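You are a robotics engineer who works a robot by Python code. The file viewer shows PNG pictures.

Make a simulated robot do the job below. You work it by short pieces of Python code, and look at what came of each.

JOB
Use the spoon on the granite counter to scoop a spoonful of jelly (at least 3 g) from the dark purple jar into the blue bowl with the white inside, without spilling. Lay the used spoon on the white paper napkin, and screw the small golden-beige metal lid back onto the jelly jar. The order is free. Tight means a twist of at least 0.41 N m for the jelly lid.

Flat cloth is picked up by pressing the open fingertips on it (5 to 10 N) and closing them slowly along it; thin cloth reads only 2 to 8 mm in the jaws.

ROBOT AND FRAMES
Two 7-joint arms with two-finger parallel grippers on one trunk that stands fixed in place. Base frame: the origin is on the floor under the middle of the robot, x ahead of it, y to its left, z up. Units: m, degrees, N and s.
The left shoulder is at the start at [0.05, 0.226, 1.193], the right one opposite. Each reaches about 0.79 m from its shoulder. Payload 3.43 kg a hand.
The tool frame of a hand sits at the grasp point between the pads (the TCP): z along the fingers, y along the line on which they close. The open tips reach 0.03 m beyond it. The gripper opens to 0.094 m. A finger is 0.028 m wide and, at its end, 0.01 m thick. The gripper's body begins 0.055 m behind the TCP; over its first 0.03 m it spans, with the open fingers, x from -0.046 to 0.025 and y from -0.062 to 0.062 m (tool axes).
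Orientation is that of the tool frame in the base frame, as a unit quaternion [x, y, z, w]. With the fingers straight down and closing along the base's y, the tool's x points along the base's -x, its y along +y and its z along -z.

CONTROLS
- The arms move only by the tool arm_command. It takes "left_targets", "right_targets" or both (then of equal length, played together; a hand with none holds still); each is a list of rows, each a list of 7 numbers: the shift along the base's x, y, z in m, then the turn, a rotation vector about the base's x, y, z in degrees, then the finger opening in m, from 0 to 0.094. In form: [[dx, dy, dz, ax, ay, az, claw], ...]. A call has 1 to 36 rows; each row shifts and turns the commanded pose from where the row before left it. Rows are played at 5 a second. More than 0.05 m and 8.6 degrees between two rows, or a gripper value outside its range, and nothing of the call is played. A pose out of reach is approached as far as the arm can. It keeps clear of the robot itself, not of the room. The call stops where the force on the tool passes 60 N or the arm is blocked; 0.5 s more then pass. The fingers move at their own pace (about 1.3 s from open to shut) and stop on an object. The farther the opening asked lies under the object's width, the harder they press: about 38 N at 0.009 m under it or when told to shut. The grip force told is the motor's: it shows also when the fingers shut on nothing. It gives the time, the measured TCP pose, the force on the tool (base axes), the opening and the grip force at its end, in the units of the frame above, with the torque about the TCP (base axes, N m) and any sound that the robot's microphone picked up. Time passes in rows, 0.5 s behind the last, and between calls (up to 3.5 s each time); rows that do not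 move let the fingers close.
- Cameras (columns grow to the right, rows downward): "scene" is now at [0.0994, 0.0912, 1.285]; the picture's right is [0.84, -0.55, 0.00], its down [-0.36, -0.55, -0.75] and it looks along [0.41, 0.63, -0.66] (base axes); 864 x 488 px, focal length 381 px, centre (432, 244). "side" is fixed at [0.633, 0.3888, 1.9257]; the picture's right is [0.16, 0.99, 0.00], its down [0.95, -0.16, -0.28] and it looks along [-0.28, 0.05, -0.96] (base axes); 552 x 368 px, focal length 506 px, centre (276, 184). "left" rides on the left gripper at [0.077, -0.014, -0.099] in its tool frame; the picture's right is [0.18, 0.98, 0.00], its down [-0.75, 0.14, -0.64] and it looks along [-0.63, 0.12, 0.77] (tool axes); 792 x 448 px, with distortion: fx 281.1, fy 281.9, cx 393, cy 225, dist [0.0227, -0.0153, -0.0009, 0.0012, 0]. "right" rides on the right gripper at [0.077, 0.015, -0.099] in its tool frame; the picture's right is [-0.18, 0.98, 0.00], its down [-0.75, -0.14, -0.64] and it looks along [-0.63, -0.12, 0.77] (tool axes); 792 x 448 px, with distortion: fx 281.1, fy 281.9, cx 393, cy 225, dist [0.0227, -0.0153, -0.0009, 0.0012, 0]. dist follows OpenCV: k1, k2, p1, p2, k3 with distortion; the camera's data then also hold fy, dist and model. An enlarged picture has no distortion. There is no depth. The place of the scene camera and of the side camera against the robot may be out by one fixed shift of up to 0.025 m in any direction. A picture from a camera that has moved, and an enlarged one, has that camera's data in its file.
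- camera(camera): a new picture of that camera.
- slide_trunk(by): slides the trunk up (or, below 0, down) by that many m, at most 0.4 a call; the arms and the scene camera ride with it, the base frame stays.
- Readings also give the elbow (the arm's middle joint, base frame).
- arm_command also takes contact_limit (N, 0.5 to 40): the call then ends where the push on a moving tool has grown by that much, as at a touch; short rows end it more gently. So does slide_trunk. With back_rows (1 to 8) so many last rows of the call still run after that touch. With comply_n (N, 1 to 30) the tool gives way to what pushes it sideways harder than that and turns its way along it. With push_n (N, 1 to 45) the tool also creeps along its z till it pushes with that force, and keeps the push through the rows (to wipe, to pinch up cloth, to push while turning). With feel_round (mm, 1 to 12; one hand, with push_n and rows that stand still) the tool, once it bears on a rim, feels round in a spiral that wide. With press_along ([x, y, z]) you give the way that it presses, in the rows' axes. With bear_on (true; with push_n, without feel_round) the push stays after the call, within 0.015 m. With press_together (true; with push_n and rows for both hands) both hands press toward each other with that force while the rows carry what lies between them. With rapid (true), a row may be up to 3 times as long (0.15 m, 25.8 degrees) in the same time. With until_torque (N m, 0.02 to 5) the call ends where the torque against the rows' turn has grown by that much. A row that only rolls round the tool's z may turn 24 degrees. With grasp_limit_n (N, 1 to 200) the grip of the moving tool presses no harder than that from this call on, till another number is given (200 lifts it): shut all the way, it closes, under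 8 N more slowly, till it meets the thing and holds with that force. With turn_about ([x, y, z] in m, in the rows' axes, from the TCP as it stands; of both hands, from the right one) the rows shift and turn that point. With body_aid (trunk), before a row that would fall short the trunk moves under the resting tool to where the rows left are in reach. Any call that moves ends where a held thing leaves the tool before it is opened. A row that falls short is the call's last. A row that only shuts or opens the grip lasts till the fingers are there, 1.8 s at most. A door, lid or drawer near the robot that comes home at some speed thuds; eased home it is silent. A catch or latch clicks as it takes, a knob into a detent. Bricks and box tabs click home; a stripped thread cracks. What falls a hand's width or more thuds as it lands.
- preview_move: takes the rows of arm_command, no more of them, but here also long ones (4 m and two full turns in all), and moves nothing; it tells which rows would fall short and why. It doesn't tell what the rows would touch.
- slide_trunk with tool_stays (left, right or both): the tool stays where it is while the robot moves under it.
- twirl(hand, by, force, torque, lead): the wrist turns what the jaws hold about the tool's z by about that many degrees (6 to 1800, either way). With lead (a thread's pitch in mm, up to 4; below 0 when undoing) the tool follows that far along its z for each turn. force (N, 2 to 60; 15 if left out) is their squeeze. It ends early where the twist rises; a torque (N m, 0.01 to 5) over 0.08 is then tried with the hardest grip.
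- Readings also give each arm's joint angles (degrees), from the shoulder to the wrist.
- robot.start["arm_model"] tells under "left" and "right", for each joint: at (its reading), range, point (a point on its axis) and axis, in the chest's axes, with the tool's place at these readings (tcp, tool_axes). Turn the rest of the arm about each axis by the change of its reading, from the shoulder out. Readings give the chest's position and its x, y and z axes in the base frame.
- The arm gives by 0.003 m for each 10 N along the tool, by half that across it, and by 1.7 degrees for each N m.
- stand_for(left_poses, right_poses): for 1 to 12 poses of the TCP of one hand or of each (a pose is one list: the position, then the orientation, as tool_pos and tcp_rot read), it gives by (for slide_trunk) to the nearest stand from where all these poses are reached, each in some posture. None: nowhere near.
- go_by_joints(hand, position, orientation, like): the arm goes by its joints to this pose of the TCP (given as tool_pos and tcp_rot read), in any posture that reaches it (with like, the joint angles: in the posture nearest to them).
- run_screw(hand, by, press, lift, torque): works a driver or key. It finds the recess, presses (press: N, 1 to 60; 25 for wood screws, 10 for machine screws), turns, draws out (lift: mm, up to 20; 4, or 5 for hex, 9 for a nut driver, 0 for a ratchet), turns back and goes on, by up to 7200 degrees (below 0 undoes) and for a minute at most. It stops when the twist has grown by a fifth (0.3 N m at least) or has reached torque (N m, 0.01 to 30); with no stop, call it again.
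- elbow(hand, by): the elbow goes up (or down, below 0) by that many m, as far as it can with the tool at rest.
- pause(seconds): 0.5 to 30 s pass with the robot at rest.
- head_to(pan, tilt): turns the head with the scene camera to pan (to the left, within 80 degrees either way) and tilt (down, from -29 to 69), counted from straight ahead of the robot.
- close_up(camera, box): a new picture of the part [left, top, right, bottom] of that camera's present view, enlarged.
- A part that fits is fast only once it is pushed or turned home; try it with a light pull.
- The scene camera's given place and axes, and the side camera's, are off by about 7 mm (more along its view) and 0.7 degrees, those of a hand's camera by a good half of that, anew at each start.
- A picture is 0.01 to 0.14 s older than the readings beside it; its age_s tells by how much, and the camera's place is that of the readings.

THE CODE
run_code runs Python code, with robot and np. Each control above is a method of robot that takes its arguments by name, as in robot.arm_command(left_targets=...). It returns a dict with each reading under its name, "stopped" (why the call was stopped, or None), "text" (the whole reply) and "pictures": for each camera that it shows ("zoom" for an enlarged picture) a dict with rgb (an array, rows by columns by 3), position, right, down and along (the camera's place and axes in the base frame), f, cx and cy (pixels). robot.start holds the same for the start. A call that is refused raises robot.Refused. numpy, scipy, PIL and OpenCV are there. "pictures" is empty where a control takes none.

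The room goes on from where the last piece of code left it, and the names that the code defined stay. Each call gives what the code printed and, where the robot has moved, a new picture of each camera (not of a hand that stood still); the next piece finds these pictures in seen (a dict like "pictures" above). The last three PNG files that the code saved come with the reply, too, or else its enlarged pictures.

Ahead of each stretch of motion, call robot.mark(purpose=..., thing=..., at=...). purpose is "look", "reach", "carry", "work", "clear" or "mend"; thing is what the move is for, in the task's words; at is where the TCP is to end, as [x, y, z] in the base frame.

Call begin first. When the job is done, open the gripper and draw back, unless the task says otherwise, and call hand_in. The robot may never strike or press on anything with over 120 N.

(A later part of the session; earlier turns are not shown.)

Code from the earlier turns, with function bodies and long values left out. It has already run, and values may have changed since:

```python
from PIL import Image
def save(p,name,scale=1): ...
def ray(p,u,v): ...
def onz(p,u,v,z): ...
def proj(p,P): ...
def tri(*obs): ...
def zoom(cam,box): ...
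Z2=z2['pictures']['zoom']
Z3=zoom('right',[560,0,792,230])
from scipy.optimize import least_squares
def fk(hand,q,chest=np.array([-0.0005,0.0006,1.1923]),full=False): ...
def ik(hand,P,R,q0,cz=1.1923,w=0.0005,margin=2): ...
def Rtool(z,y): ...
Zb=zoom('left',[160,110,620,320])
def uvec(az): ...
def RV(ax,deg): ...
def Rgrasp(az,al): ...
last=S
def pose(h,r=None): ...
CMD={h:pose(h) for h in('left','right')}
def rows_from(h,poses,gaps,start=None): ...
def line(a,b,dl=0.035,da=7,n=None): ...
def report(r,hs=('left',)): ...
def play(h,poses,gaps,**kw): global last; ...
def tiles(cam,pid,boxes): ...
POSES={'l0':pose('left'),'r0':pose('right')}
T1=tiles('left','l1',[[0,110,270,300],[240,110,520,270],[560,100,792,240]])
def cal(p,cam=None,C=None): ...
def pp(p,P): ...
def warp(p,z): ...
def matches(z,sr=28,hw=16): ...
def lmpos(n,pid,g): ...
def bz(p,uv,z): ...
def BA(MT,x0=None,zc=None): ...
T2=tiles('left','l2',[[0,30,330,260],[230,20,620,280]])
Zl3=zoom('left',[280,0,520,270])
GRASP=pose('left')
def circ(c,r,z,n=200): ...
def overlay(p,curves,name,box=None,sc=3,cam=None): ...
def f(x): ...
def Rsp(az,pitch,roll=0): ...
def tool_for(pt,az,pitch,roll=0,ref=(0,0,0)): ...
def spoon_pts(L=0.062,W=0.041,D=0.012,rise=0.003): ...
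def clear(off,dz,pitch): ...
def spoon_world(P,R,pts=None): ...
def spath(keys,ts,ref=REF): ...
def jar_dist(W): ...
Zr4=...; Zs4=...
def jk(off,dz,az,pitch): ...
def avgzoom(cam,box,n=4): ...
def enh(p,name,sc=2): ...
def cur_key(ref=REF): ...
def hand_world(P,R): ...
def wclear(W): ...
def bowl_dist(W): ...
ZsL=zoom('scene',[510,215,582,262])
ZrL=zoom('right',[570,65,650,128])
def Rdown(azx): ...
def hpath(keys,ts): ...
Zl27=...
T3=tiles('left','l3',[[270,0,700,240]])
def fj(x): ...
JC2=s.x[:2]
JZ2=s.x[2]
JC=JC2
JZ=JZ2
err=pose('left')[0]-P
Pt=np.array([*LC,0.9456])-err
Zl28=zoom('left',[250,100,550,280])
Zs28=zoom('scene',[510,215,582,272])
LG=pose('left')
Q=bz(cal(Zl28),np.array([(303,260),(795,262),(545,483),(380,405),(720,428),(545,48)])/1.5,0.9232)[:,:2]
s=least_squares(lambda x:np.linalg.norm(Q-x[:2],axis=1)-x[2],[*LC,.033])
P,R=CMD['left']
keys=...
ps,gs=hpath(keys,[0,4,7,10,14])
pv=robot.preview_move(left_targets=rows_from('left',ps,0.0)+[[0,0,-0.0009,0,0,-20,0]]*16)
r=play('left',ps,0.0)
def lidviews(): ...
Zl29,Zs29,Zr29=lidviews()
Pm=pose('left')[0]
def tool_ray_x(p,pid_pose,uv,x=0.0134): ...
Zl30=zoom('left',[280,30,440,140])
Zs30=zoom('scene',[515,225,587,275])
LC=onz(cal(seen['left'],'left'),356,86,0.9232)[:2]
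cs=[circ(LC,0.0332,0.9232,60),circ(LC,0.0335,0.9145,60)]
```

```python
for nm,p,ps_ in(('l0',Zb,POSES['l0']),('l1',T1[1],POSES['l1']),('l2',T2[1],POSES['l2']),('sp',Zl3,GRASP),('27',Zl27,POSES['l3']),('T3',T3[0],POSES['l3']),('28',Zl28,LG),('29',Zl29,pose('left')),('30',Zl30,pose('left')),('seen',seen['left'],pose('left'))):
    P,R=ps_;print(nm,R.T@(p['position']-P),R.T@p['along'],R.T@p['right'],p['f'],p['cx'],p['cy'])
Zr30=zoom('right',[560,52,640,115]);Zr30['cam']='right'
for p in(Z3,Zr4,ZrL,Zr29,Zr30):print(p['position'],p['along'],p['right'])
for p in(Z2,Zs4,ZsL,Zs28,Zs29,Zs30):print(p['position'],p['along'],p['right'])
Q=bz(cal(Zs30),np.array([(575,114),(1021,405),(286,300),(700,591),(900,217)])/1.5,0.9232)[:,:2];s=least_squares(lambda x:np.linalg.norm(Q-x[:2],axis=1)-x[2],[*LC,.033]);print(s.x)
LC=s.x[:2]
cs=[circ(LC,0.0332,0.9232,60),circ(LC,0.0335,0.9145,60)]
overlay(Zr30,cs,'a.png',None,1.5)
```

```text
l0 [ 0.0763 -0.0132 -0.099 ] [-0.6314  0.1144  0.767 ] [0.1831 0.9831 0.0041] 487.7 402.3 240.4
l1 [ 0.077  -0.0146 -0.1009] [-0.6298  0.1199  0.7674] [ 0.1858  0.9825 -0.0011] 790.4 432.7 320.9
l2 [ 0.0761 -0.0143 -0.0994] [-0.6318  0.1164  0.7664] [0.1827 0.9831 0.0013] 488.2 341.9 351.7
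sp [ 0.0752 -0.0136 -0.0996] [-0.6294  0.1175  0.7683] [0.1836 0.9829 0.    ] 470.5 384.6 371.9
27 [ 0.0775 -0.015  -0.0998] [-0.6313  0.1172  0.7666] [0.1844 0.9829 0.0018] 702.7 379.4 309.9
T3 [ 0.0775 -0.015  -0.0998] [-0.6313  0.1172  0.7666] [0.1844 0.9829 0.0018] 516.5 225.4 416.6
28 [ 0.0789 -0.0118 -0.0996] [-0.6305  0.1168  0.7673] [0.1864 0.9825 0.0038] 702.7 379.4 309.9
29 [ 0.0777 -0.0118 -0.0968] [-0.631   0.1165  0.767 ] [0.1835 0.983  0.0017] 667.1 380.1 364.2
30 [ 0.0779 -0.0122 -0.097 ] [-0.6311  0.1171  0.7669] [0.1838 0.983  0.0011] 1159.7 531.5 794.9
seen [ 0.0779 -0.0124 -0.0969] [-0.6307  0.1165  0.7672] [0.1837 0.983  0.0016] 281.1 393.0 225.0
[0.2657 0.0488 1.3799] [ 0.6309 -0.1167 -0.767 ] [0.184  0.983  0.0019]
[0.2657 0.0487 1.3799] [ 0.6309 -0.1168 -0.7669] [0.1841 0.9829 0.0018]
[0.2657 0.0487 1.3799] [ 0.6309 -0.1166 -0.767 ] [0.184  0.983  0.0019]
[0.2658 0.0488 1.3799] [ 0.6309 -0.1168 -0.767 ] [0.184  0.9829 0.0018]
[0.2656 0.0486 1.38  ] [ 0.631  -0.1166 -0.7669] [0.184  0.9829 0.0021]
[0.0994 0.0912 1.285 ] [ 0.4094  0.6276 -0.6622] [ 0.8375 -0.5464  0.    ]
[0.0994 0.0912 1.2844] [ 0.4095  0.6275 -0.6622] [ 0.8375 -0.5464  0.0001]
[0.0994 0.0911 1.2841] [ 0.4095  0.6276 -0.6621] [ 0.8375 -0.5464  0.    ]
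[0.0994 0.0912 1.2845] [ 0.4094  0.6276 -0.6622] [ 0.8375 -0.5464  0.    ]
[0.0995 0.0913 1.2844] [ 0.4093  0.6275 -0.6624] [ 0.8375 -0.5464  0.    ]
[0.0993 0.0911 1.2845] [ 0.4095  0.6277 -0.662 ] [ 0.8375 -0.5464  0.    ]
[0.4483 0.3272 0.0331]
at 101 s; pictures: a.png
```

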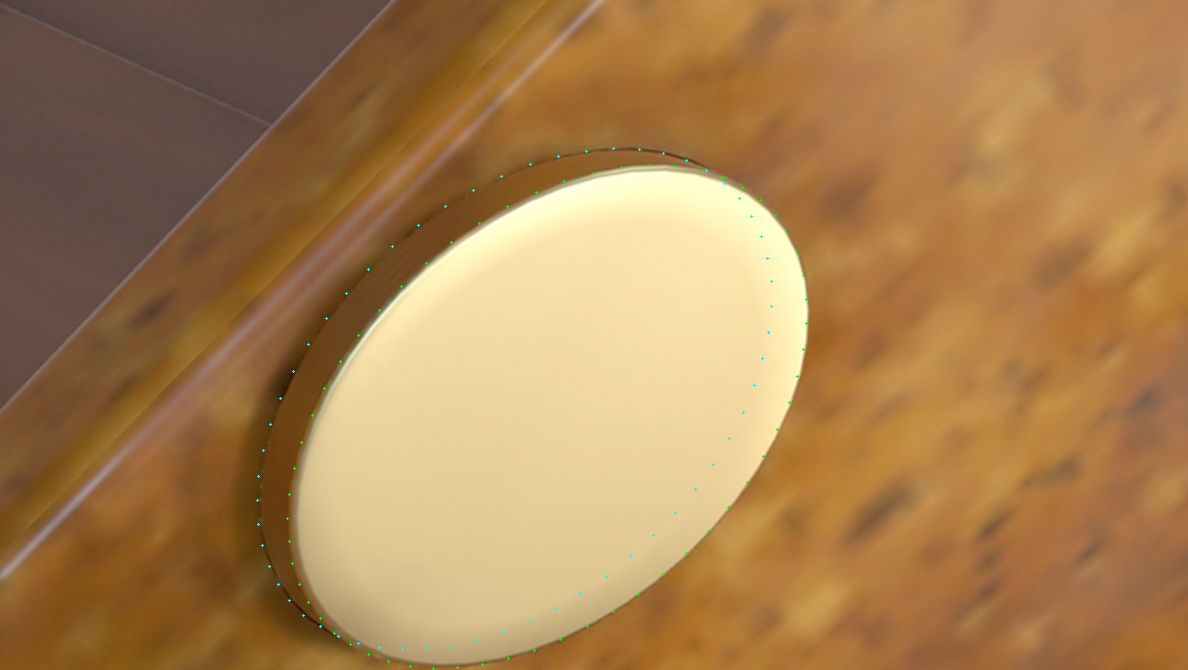

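```python
robot.mark(purpose='mend',thing='jelly jar lid',at=[*LC.tolist(),0.9445])
P,R=CMD['left']
keys=[[*P,144.2,0,0.03],[0.455,0.335,1.04,141,0,0.07],[*LC,0.985,138,0,0.082],[*LC,0.963,138,0,0.082]]
ps,gs=hpath(keys,[0,3,7,10])
r=play('left',ps,gs)
Zl31=zoom('left',[250,90,550,270]);Zl31['cam']='left'
Zs31=zoom('scene',[515,220,595,282]);Zs31['cam']='scene'
# hand camera in the tool frame (mean of the readings)
CT=np.array([0.077,-0.0137,-0.0992]);CA=np.array([-0.6308,0.1169,0.7671]);CR=np.array([0.184,0.9829,0.0015])
def intool(p):
    o=dict(p);o['position']=CT;o['along']=CA;o['right']=CR;o['down']=np.cross(CA,CR);o['cam']='left';return o
overlay(intool(Zl31),[circ([0,0],0.0332,0.963-0.9232,60),circ([0,0],0.0335,0.963-0.9145,60)],'a.png',None,1.5)
overlay(intool(Zl28),[circ([0,0],0.0332,0.9462-0.9232,60),circ([0,0],0.0335,0.9462-0.9145,60)],'b.png',None,1.5)
```

```text
t 103.6 stopped None chest [-0.0007, 0.001, 1.1923]
left [0.45   0.328  0.9617] err mm [ 1.737   0.7535 -1.3   ] deg [ 0.2962  0.1319 -0.0915] 
 F [0.3, 0.0, -0.3] T [-0.01, 0.0, 0.04] gap 0.0817 0.0 q [-47.5, 140.8, 16.8, 100.2, -56.6, 48.4, 164.4] elb [0.2405, 0.4123, 1.3394]
left joints allow a turn about the tool's z of : [340.0, -10.0]
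at 104 s; pictures: scene, left, side, a.png, b.png
```

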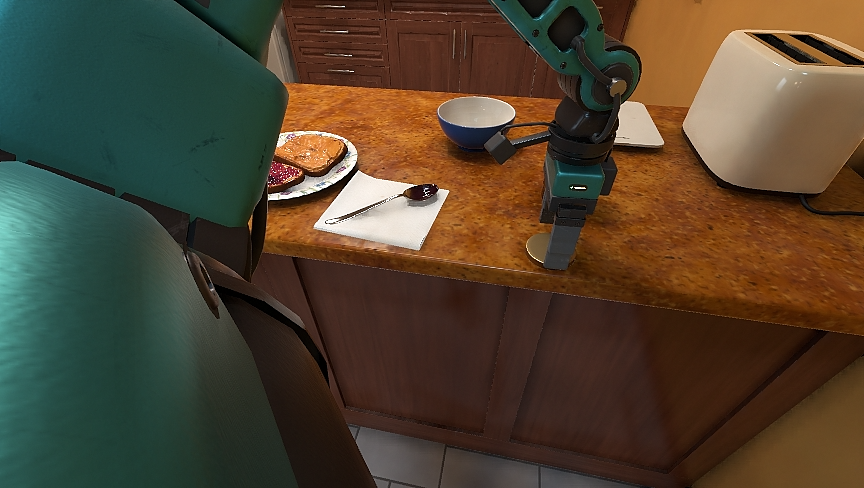

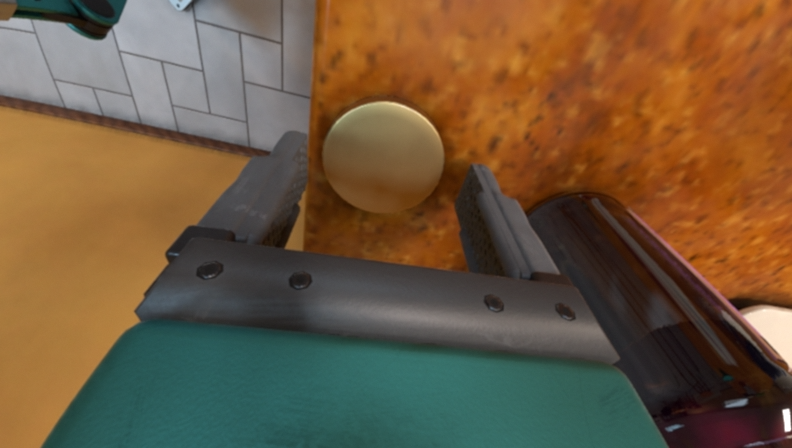

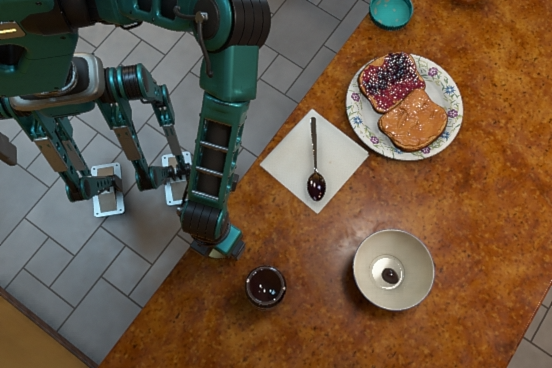

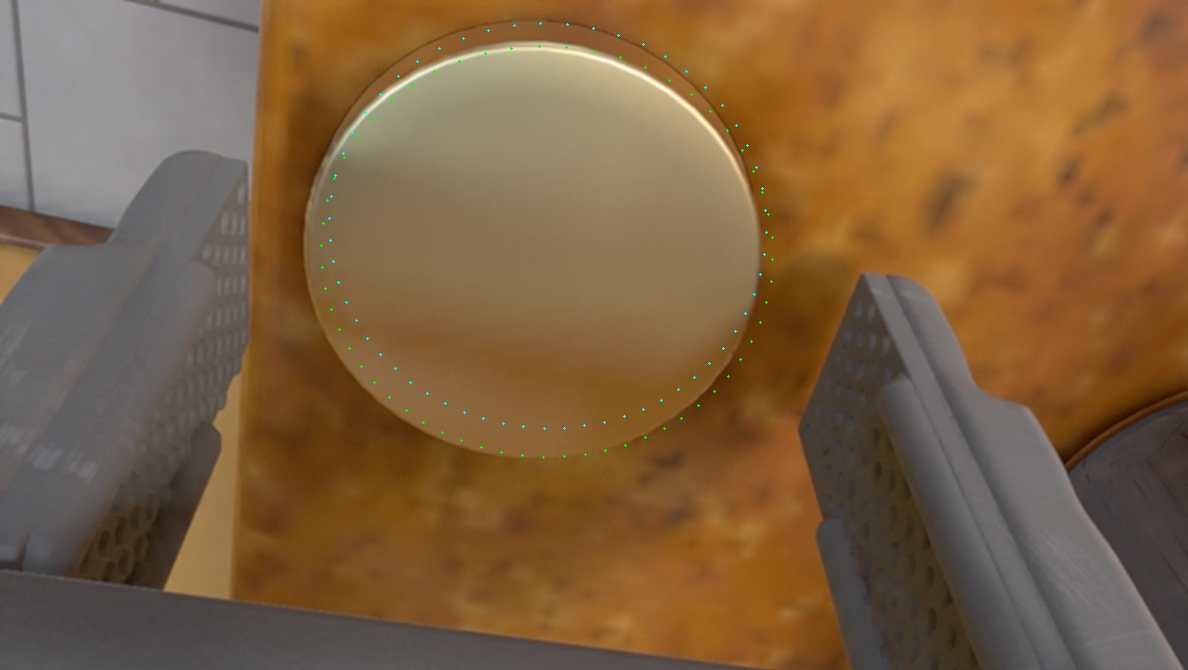

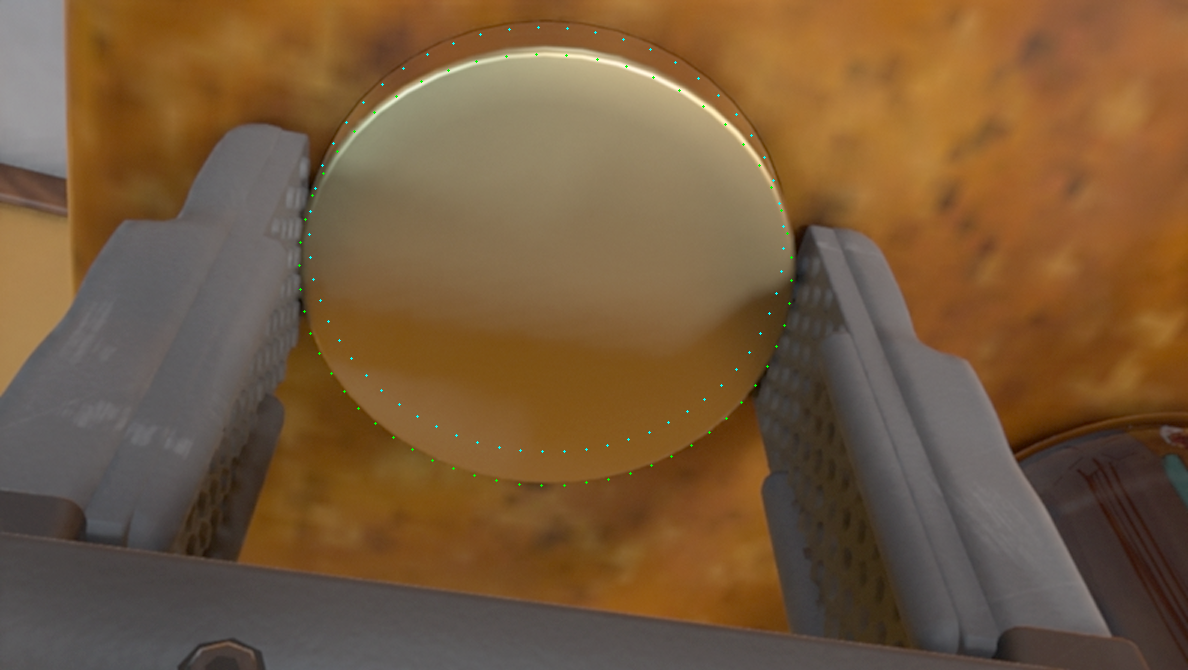

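```python
P,R=CMD['left'];Pt=P+R@[0.0004,-0.002,0];Pt[2]=0.951
Pe=Pt.copy();Pe[2]=0.942
ps=line((P,R),(Pt,R),dl=0.004)+line((Pt,R),(Pe,R),dl=0.001)
r=play('left',ps,0.078,contact_limit=3)
if r['stopped']:CMD['left']=(pose('left')[0],R)
if r['stopped'] and pose('left')[0][2]<0.948:
    r=play('left',[CMD['left']]*2,0.0,grasp_limit_n=14)
Zl32=zoom('left',[250,100,550,280]);Zl32['cam']='left'
Zs32=zoom('scene',[515,225,587,282]);Zs32['cam']='scene'
LCS=[circ([0,0],0.0332,0.0212,60),circ([0,0],0.0335,0.03,60)]
overlay(intool(Zl32),LCS,'a.png',None,1.5);overlay(Zs32,[],'b.png',None,1.3)
```

```text
t 106.6 stopped stopped in row 13 (left hand): the force on the tool changed by as much as was asked; the commanded pose now lies on the row's line, as far along as the tool got chest [-0.0009, 0.0009, 1.1923]
left [0.4477 0.3279 0.9447] err mm [1.0726 1.8721 2.7   ] deg [ 0.2962  0.1319 -0.0915] 
 F [0.2, -0.5, 1.2] T [-0.05, 0.05, -0.03] gap 0.0785 0.0 q [-49.8, 141.4, 16.3, 100.2, -57.4, 45.8, 165.2] elb [0.2478, 0.4111, 1.3327]
left joints allow a turn about the tool's z of : [340.0, -10.0]
stopped in row 13 (left hand) : the force on the tool changed by as much as was asked; the commanded pose now lies on the row's line, as far along as the tool got
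t 108.5 stopped None chest [-0.0008, 0.0009, 1.1923]
left [0.4476 0.3279 0.9447] err mm [-0.1  0.   0. ] deg [ 0.2962  0.1319 -0.0915] 
 F [0.8, -0.2, 0.9] T [-0.02, -0.01, 0.01] gap 0.0663 11.1 q [-49.8, 141.4, 16.3, 100.2, -57.4, 45.8, 165.2] elb [0.2478, 0.4111, 1.3327]
left_mean force : [0.0, 0.01, 0.13]
right_mean force : [0.1, -0.04, 0.03]
left joints allow a turn about the tool's z of : [340.0, -10.0]
at 109 s; pictures: scene, left, side, a.png, b.png
```

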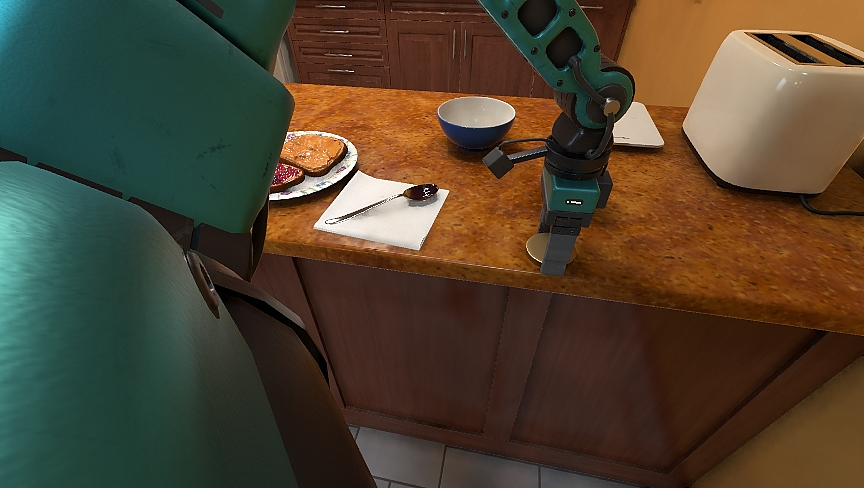

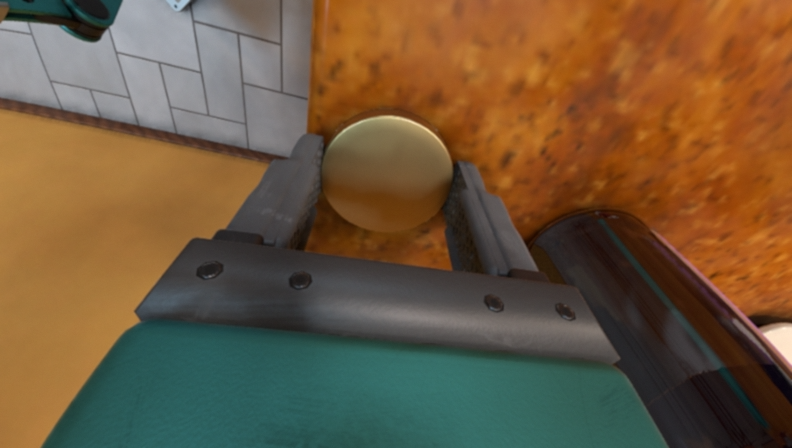

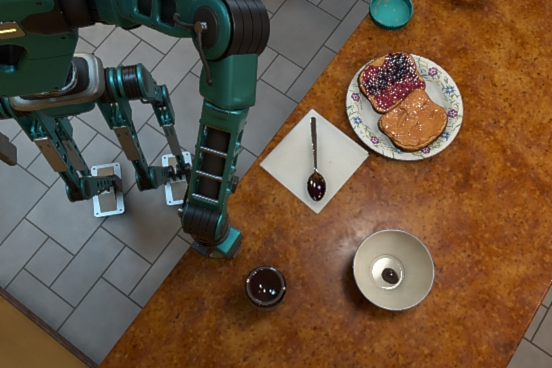

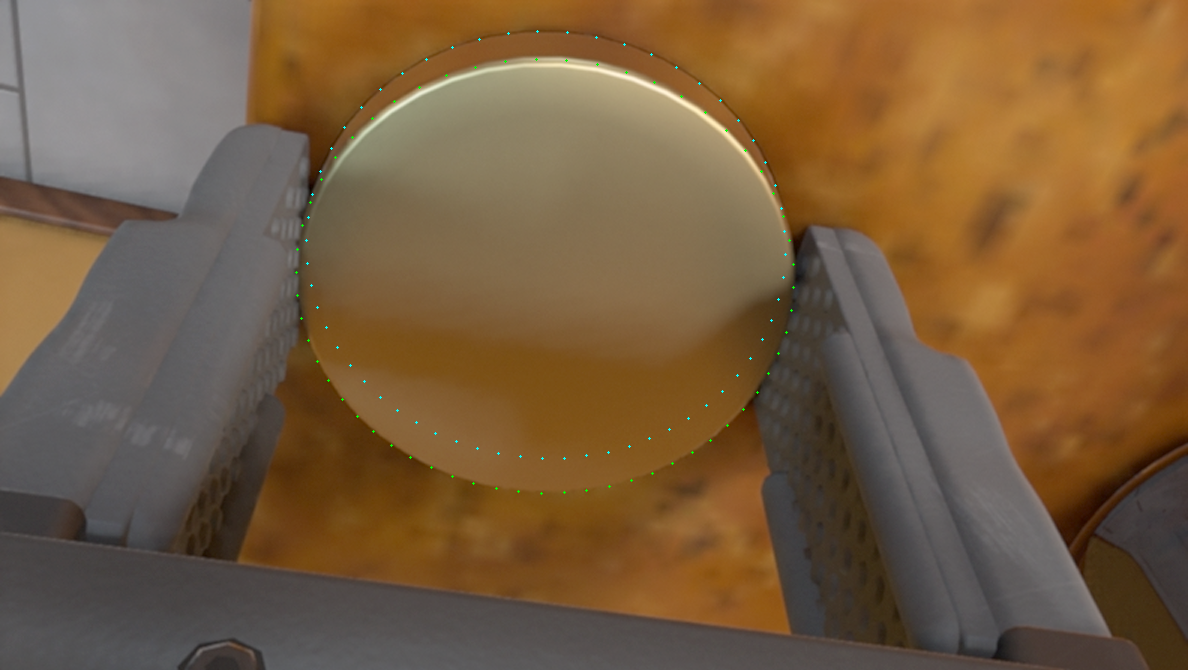

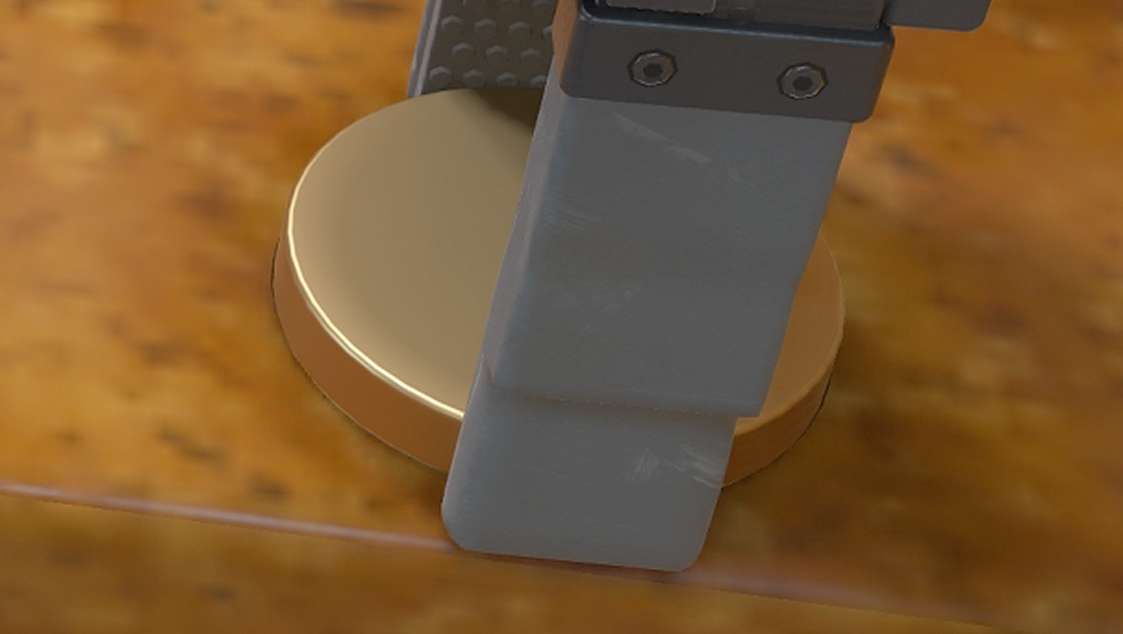

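```python
robot.mark(purpose='carry',thing='jelly jar lid',at=[*JC.tolist(),1.084])
P,R=CMD['left']
ps=[(P+d,R) for d in ([0,0,0.001],[0,0,0.003],[0.001,0.001,0.005],[0.003,0.003,0.007],[0.005,0.005,0.009],[0.006,0.006,0.010])]
r=play('left',ps+[ps[-1]]*3,0.0)
Zl33=zoom('left',[250,100,550,280]);Zl33['cam']='left'
Zs33=zoom('scene',[515,215,587,275]);Zs33['cam']='scene'
overlay(intool(Zl33),LCS,'a.png',None,1.5);overlay(Zs33,[],'b.png',None,1.3)
```

```text
t 110.4 stopped None chest [-0.0008, 0.0009, 1.1923]
left [0.453  0.3335 0.9556] err mm [-0.7 -0.4  0.9] deg [ 0.1892  0.1729 -0.0915] 
 F [0.5, 0.2, 0.0] T [-0.02, -0.03, 0.01] gap 0.0663 11.2 q [-48.8, 140.7, 16.6, 98.7, -56.3, 47.9, 163.1] elb [0.2426, 0.4131, 1.3352]
left_mean force : [-0.59, 0.2, 0.1]
right_mean force : [-0.12, -0.11, -0.04]
left joints allow a turn about the tool's z of : [340.0, -10.0]
at 110 s; pictures: scene, left, side, a.png, b.png
```

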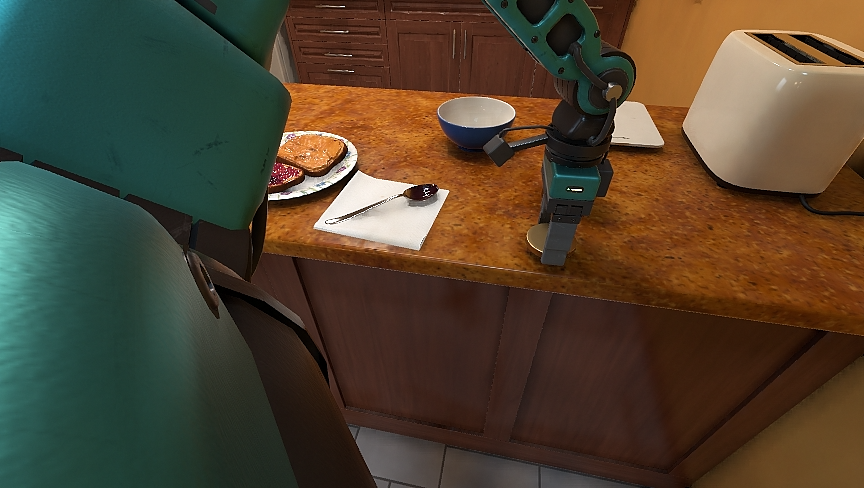

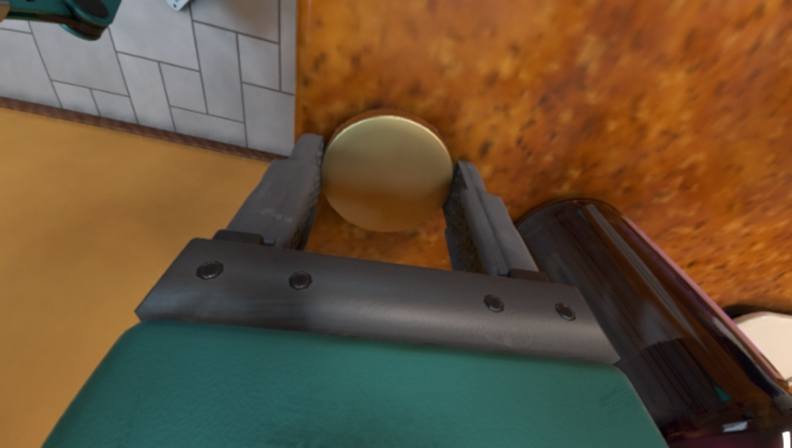

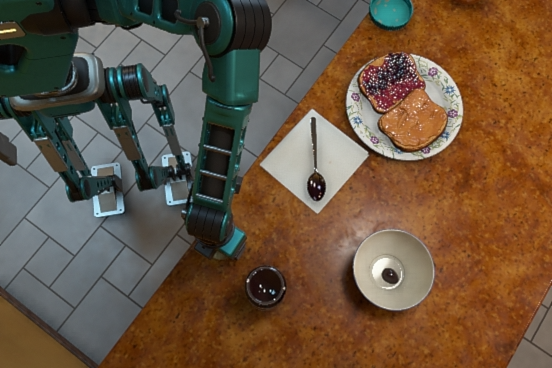

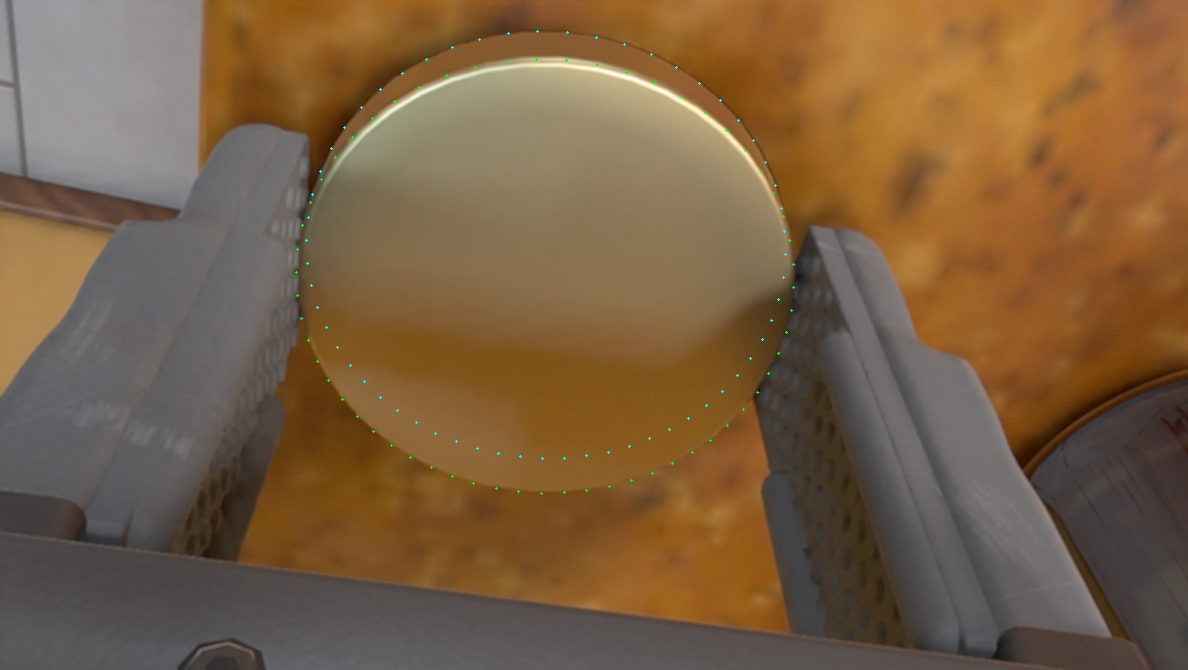

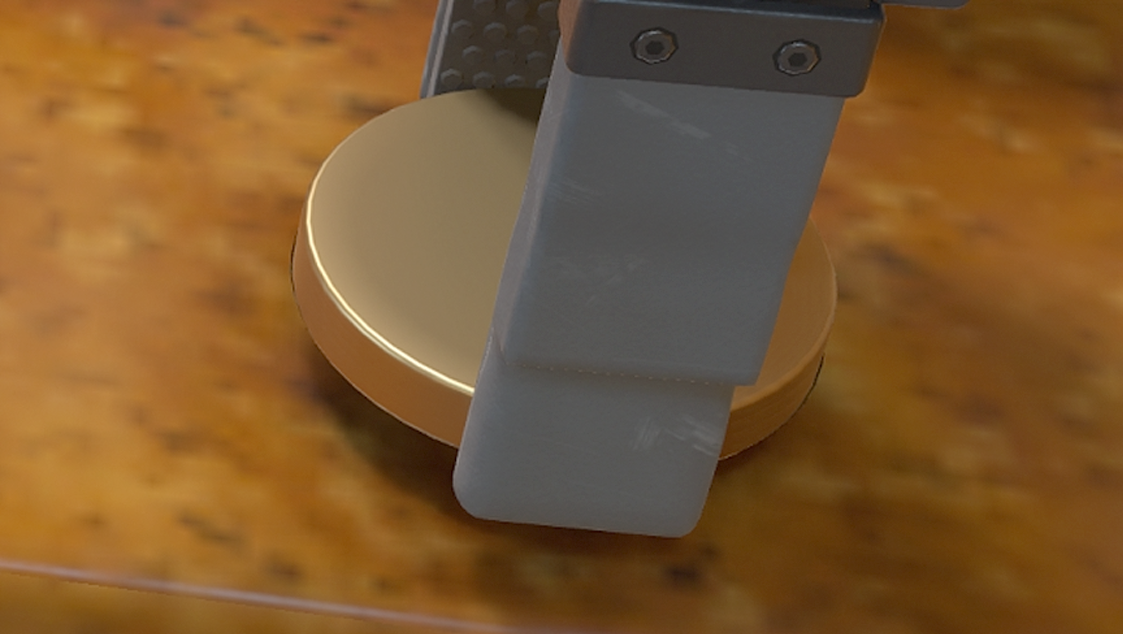

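```python
P,R=CMD['left']
keys=[[*P,138,0,0],[*(P+[.001,.001,0.012]),138,0,0],[0.461,0.342,1.04,141,0,0],[0.476,0.354,1.097,146,0,0],[0.522,0.383,1.11,155,0,0],[JC[0]-.003,JC[1]-.002,1.097,160,0,0],[*JC,1.093,160,0,0]]
ps,gs=hpath(keys,[0,2,8,13,17,21,23])
print(min([round(float(jar_dist(np.r_[circ(p[0],0.046,p[0][2]-0.03,36)])),3) for p in ps[:-3]]))
r=play('left',ps,0.0)
Zl34,Zs34,Zr34=lidviews()
Pm=CMD['left'][0];cs=[circ(Pm,0.0333,Pm[2]-0.03,60),circ(Pm,0.0332,Pm[2]-0.0212,60),circ(JC,0.0302,JZ,60)]
overlay(intool(Zl34),LCS+[circ([0,0],0.0302,Pm[2]-JZ,60),circ([0,0],0.0362,Pm[2]-JZ+.03,60),circ([0,0],0.0362,Pm[2]-0.918,60)],'a.png',None,1.5);overlay(Zs34,cs,'b.png',None,1.5);overlay(Zr34,cs,'c.png',None,1.5)
```

```text
0.013
t 115.4 stopped None chest [-0.0007, 0.0009, 1.192]
left [0.5594 0.4028 1.0938] err mm [ 0.5525 -1.5932  0.8   ] deg [-0.0398 -0.2258 -0.2816] 
 F [0.5, 0.4, -0.6] T [-0.02, 0.0, 0.0] gap 0.0663 11.4 q [-53.5, 146.4, 25.4, 56.2, -41.1, 77.8, 159.2] elb [0.2688, 0.3902, 1.3295]
left joints allow a turn about the tool's z of : [340.0, -10.0]
at 115 s; pictures: scene, left, side, a.png, b.png, c.png
```

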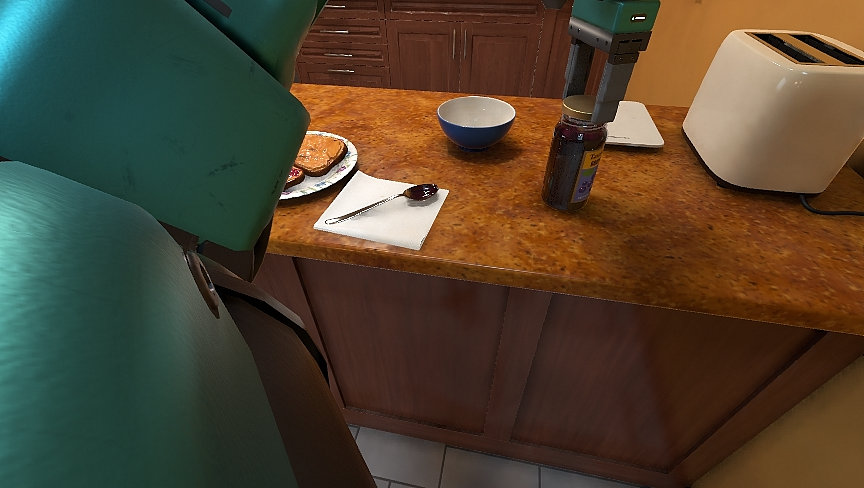

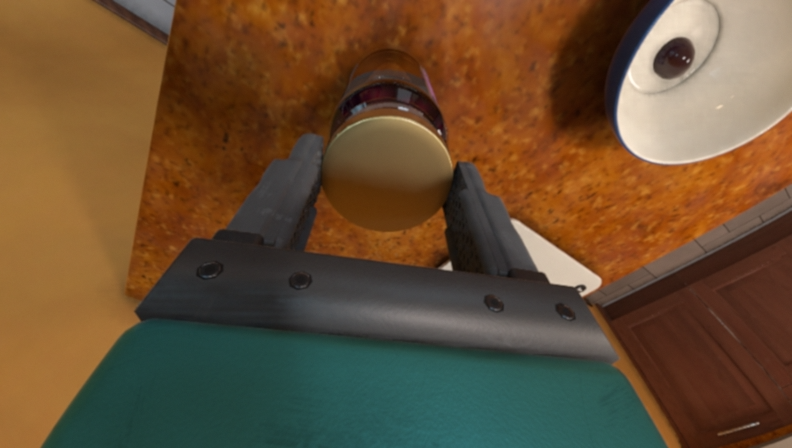

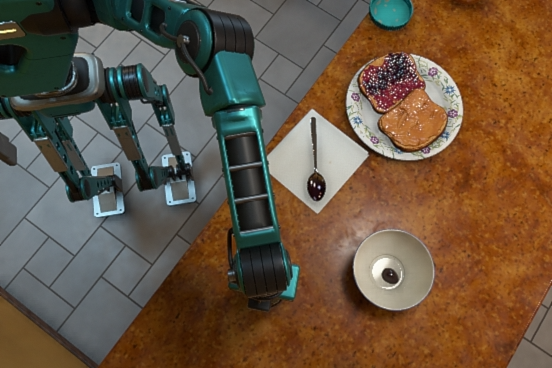

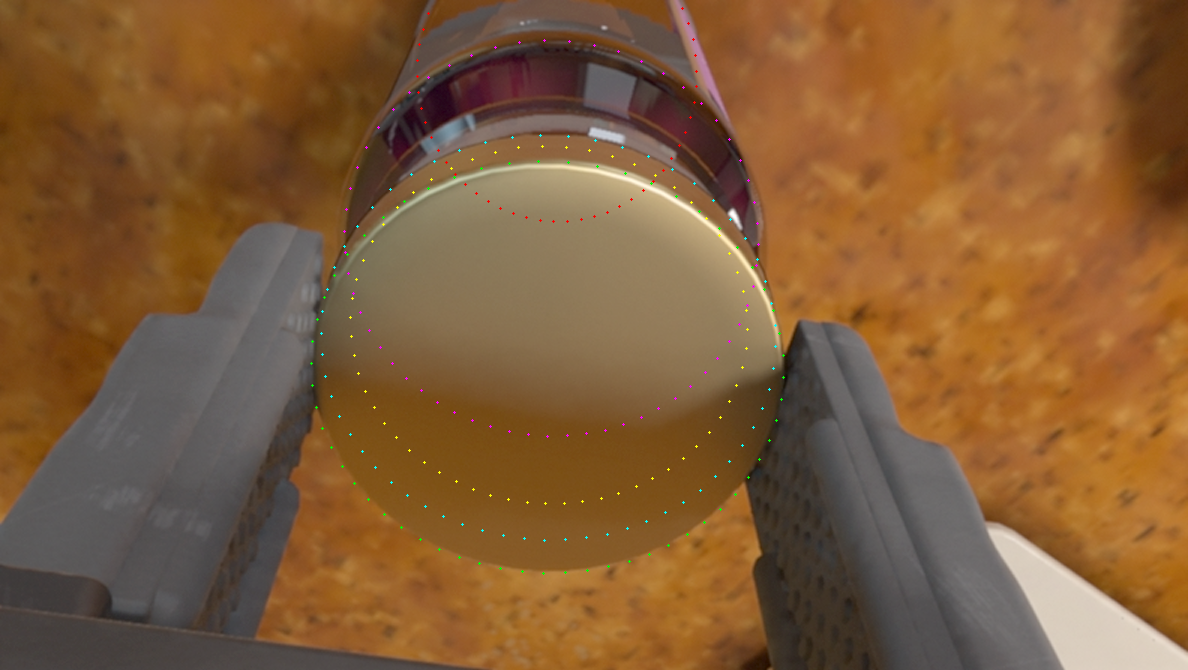

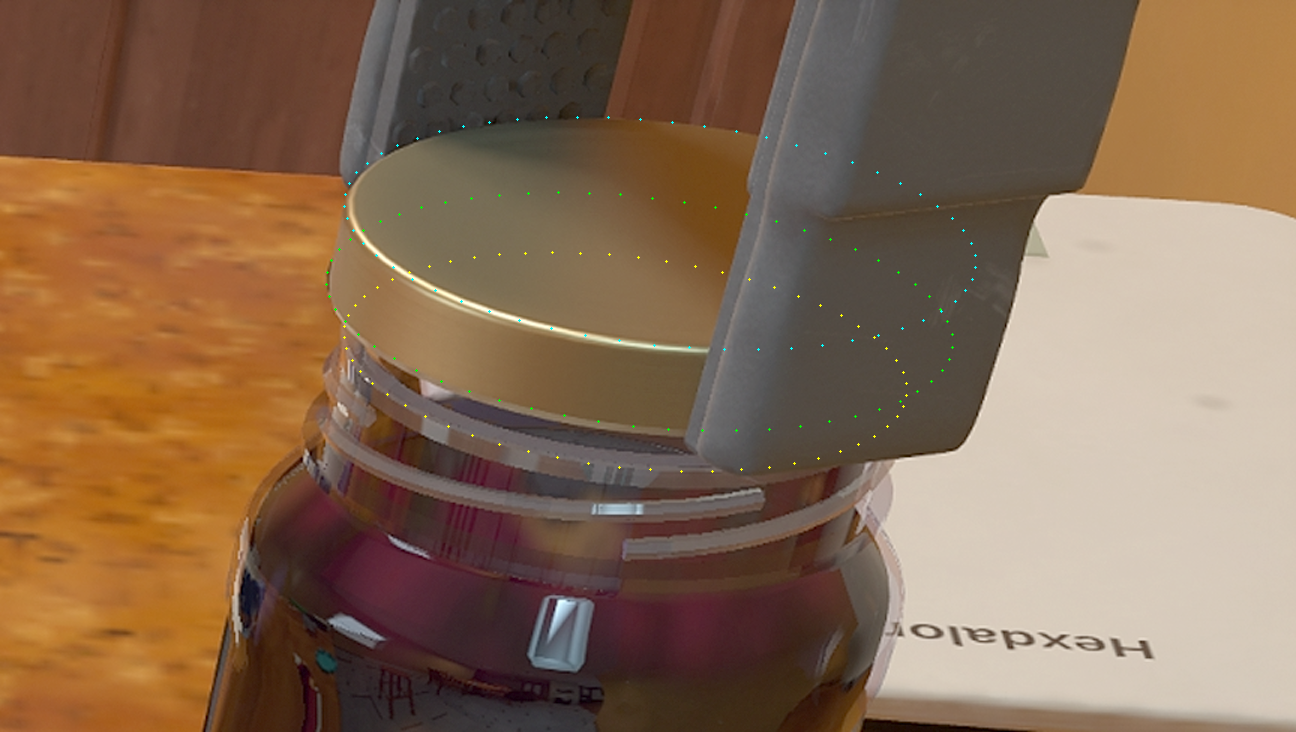

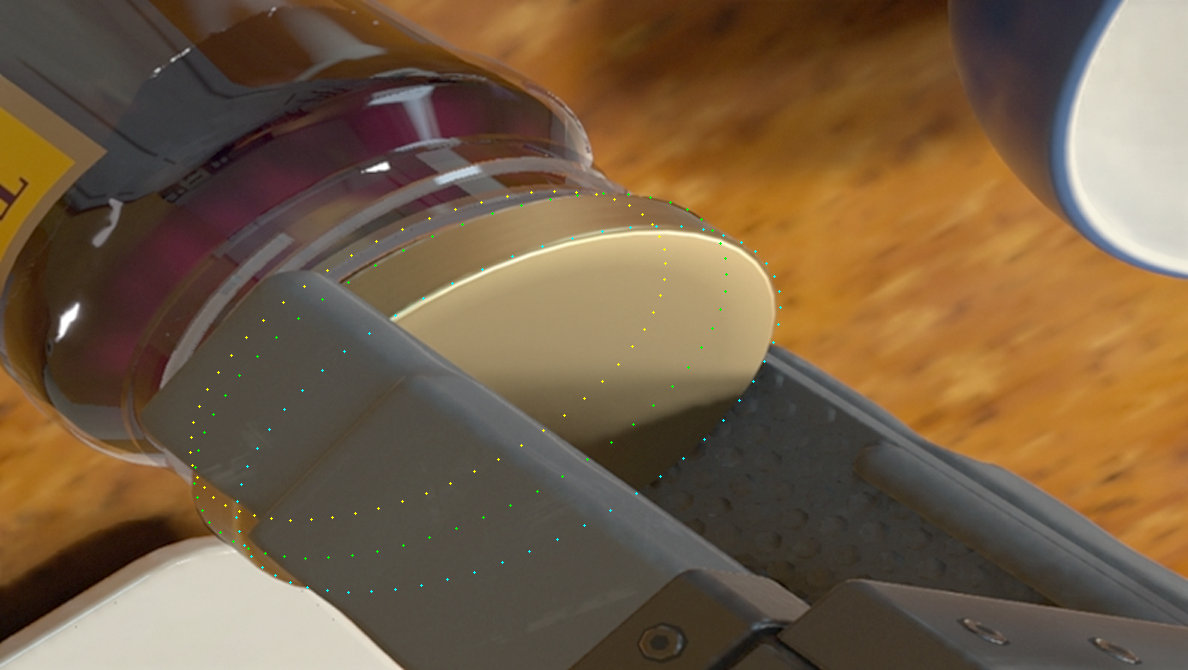

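```python
def jarview():
    b=zoom('scene',[525,90,630,220]);b['cam']='scene';return b
J0=jarview()
P,R=CMD['left'];Pe=P+[0,0.0003,0];Pe[2]=1.078
ps=line((P,R),(Pe,R),dl=0.001)
r=play('left',ps,0.0,contact_limit=3)
if r['stopped']:CMD['left']=(np.r_[Pe[:2],pose('left')[0][2]],R)
Zl35,Zs35,Zr35=lidviews()
Pm=CMD['left'][0];cs=[circ(Pm,0.0333,Pm[2]-0.03,60),circ(Pm,0.0332,Pm[2]-0.0212,60)]
overlay(intool(Zl35),LCS,'a.png',None,1.2);overlay(Zs35,cs,'b.png',None,1.5);overlay(Zr35,cs,'c.png',None,1.2)
```

```text
t 118.1 stopped stopped in row 11 (left hand): the force on the tool changed by as much as was asked; the commanded pose now lies on the row's line, as far along as the tool got chest [-0.0007, 0.0008, 1.192]
left [0.5574 0.403  1.0846] err mm [-1.4475 -1.6932  6.6   ] deg [ 0.093  -0.1328 -0.2816] 
 F [0.5, -0.2, -0.4] T [0.07, 0.01, -0.03] gap 0.0663 11.3 q [-53.9, 146.1, 25.1, 57.2, -41.3, 76.5, 159.4] elb [0.2693, 0.3902, 1.3294]
left joints allow a turn about the tool's z of : [340.0, -10.0]
stopped in row 11 (left hand) : the force on the tool changed by as much as was asked; the commanded pose now lies on the row's line, as far along as the tool got
at 118 s; pictures: scene, left, side, a.png, b.png, c.png
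```

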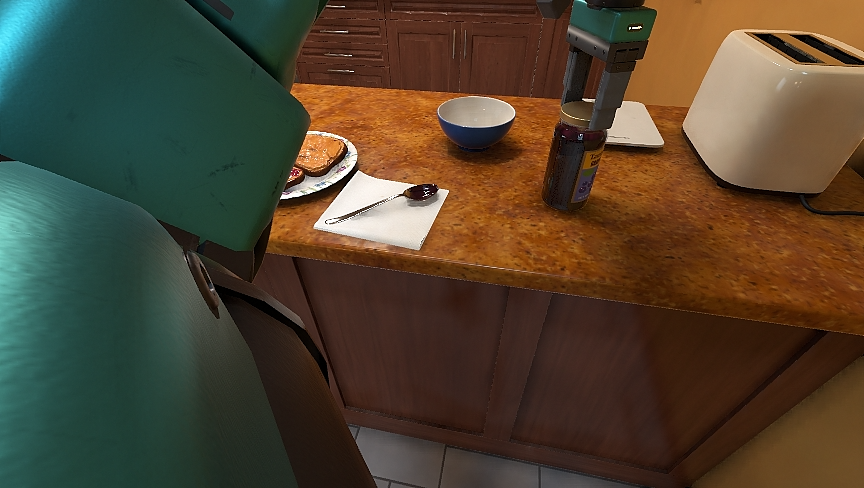

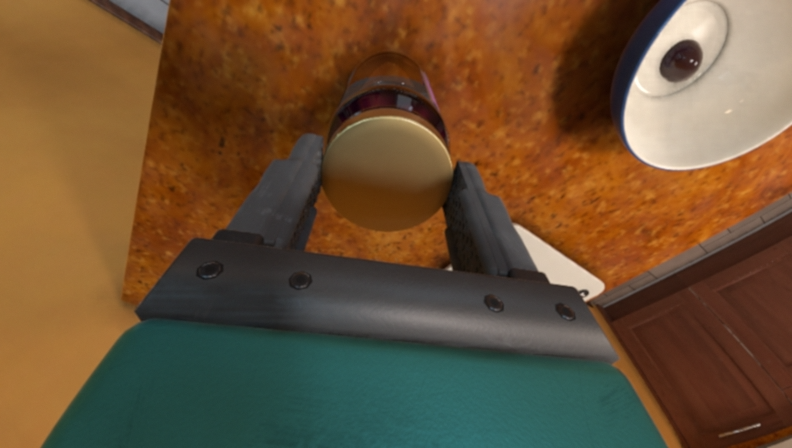

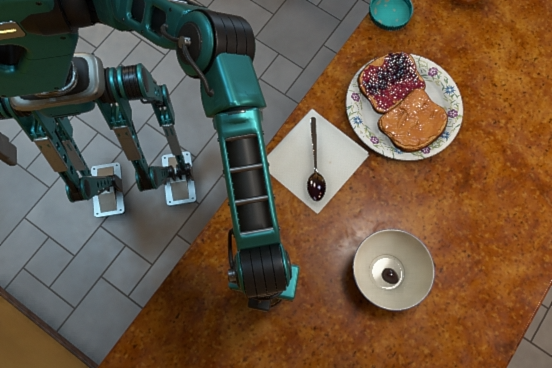

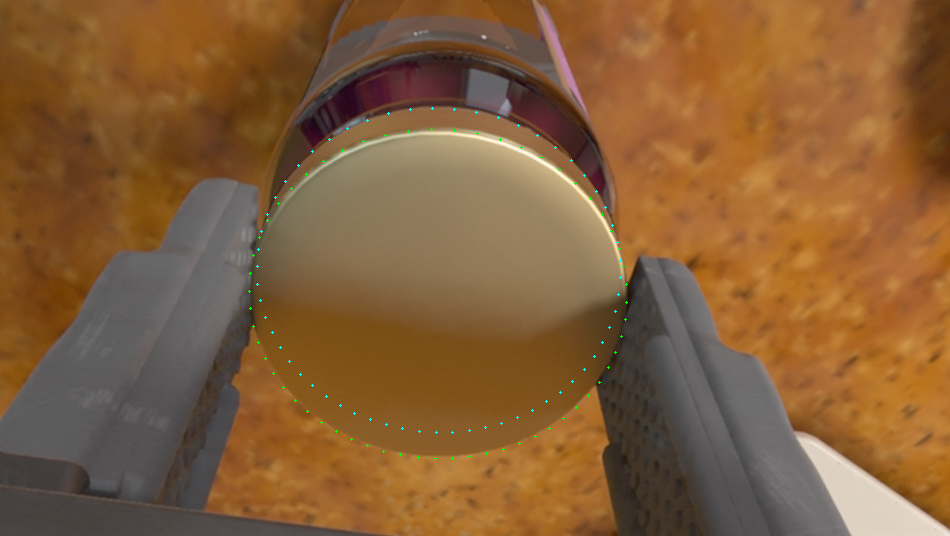

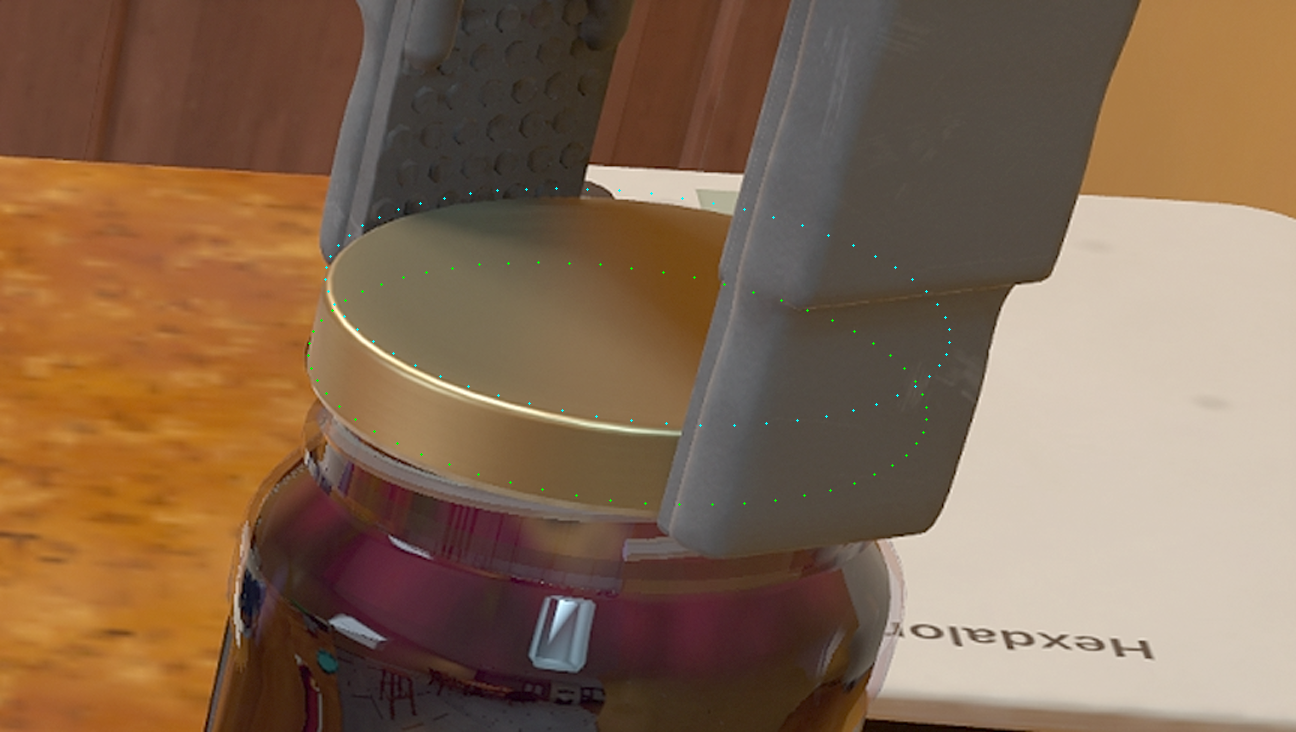

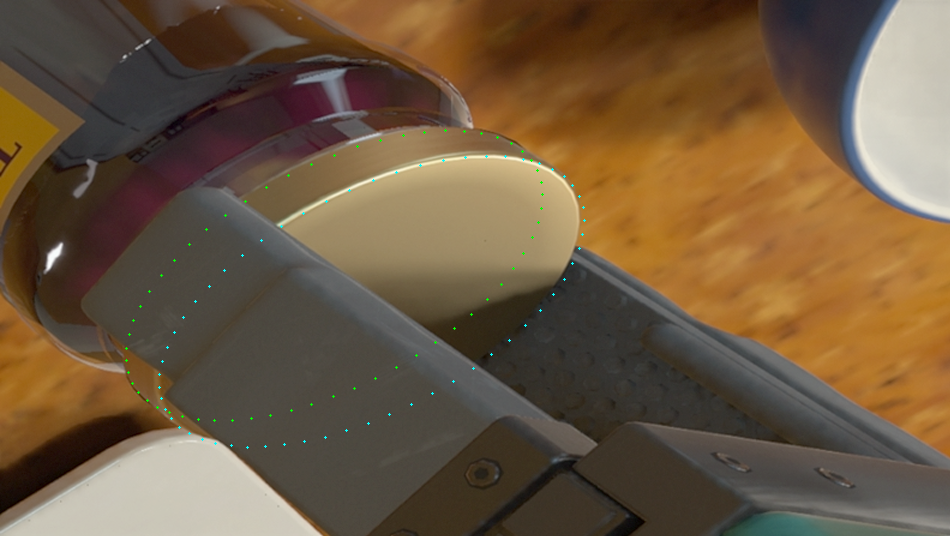

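```python
robot.mark(purpose='work',thing='screw the lid onto the jelly jar',at=[*JC.tolist(),1.08])
def yaw():
    R=pose('left')[1];return np.degrees(np.arctan2(R[1,0],R[0,0]))
def turn(n,step,**kw):
    global last
    y0=last['left_joint angles'][6]
    last=robot.arm_command(left_targets=[[0,0,0,0,0,-step,0.0]]*n,**kw)
    CMD['left']=(np.r_[CMD['left'][0][:2],pose('left')[0][2]],Rdown(yaw()))
    report(last);print('turned',y0-last['left_joint angles'][6],'yaw',yaw())
turn(9,8,push_n=7,until_torque=0.12,grasp_limit_n=22)
J1=jarview();Zl36=zoom('left',[250,70,550,260])
Image.fromarray(np.hstack([np.asarray(J0['rgb'])[:,250:650],np.asarray(J1['rgb'])[:,250:650]]).astype(np.uint8)).resize((1400,854)).save('b.png');overlay(intool(Zl36),LCS,'a.png',None,1.2)
```

```text
t 120.3 stopped None chest [-0.0012, 0.0008, 1.1921]
left [0.557  0.4028 1.083 ] err mm [-1.8475 -1.8932  0.    ] deg [-0.0076 -0.4861 -0.    ] 
 F [2.1, -0.2, 7.7] T [0.02, 0.09, 0.05] gap 0.066 21.9 q [-56.1, 142.8, 33.2, 57.5, -48.6, 78.6, 90.7] elb [0.2669, 0.4006, 1.3147]
left joints allow a turn about the tool's z of : [260.0, -80.0]
turned 68.7 yaw 88.21728038494943
at 120 s; pictures: scene, left, side, b.png, a.png
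```

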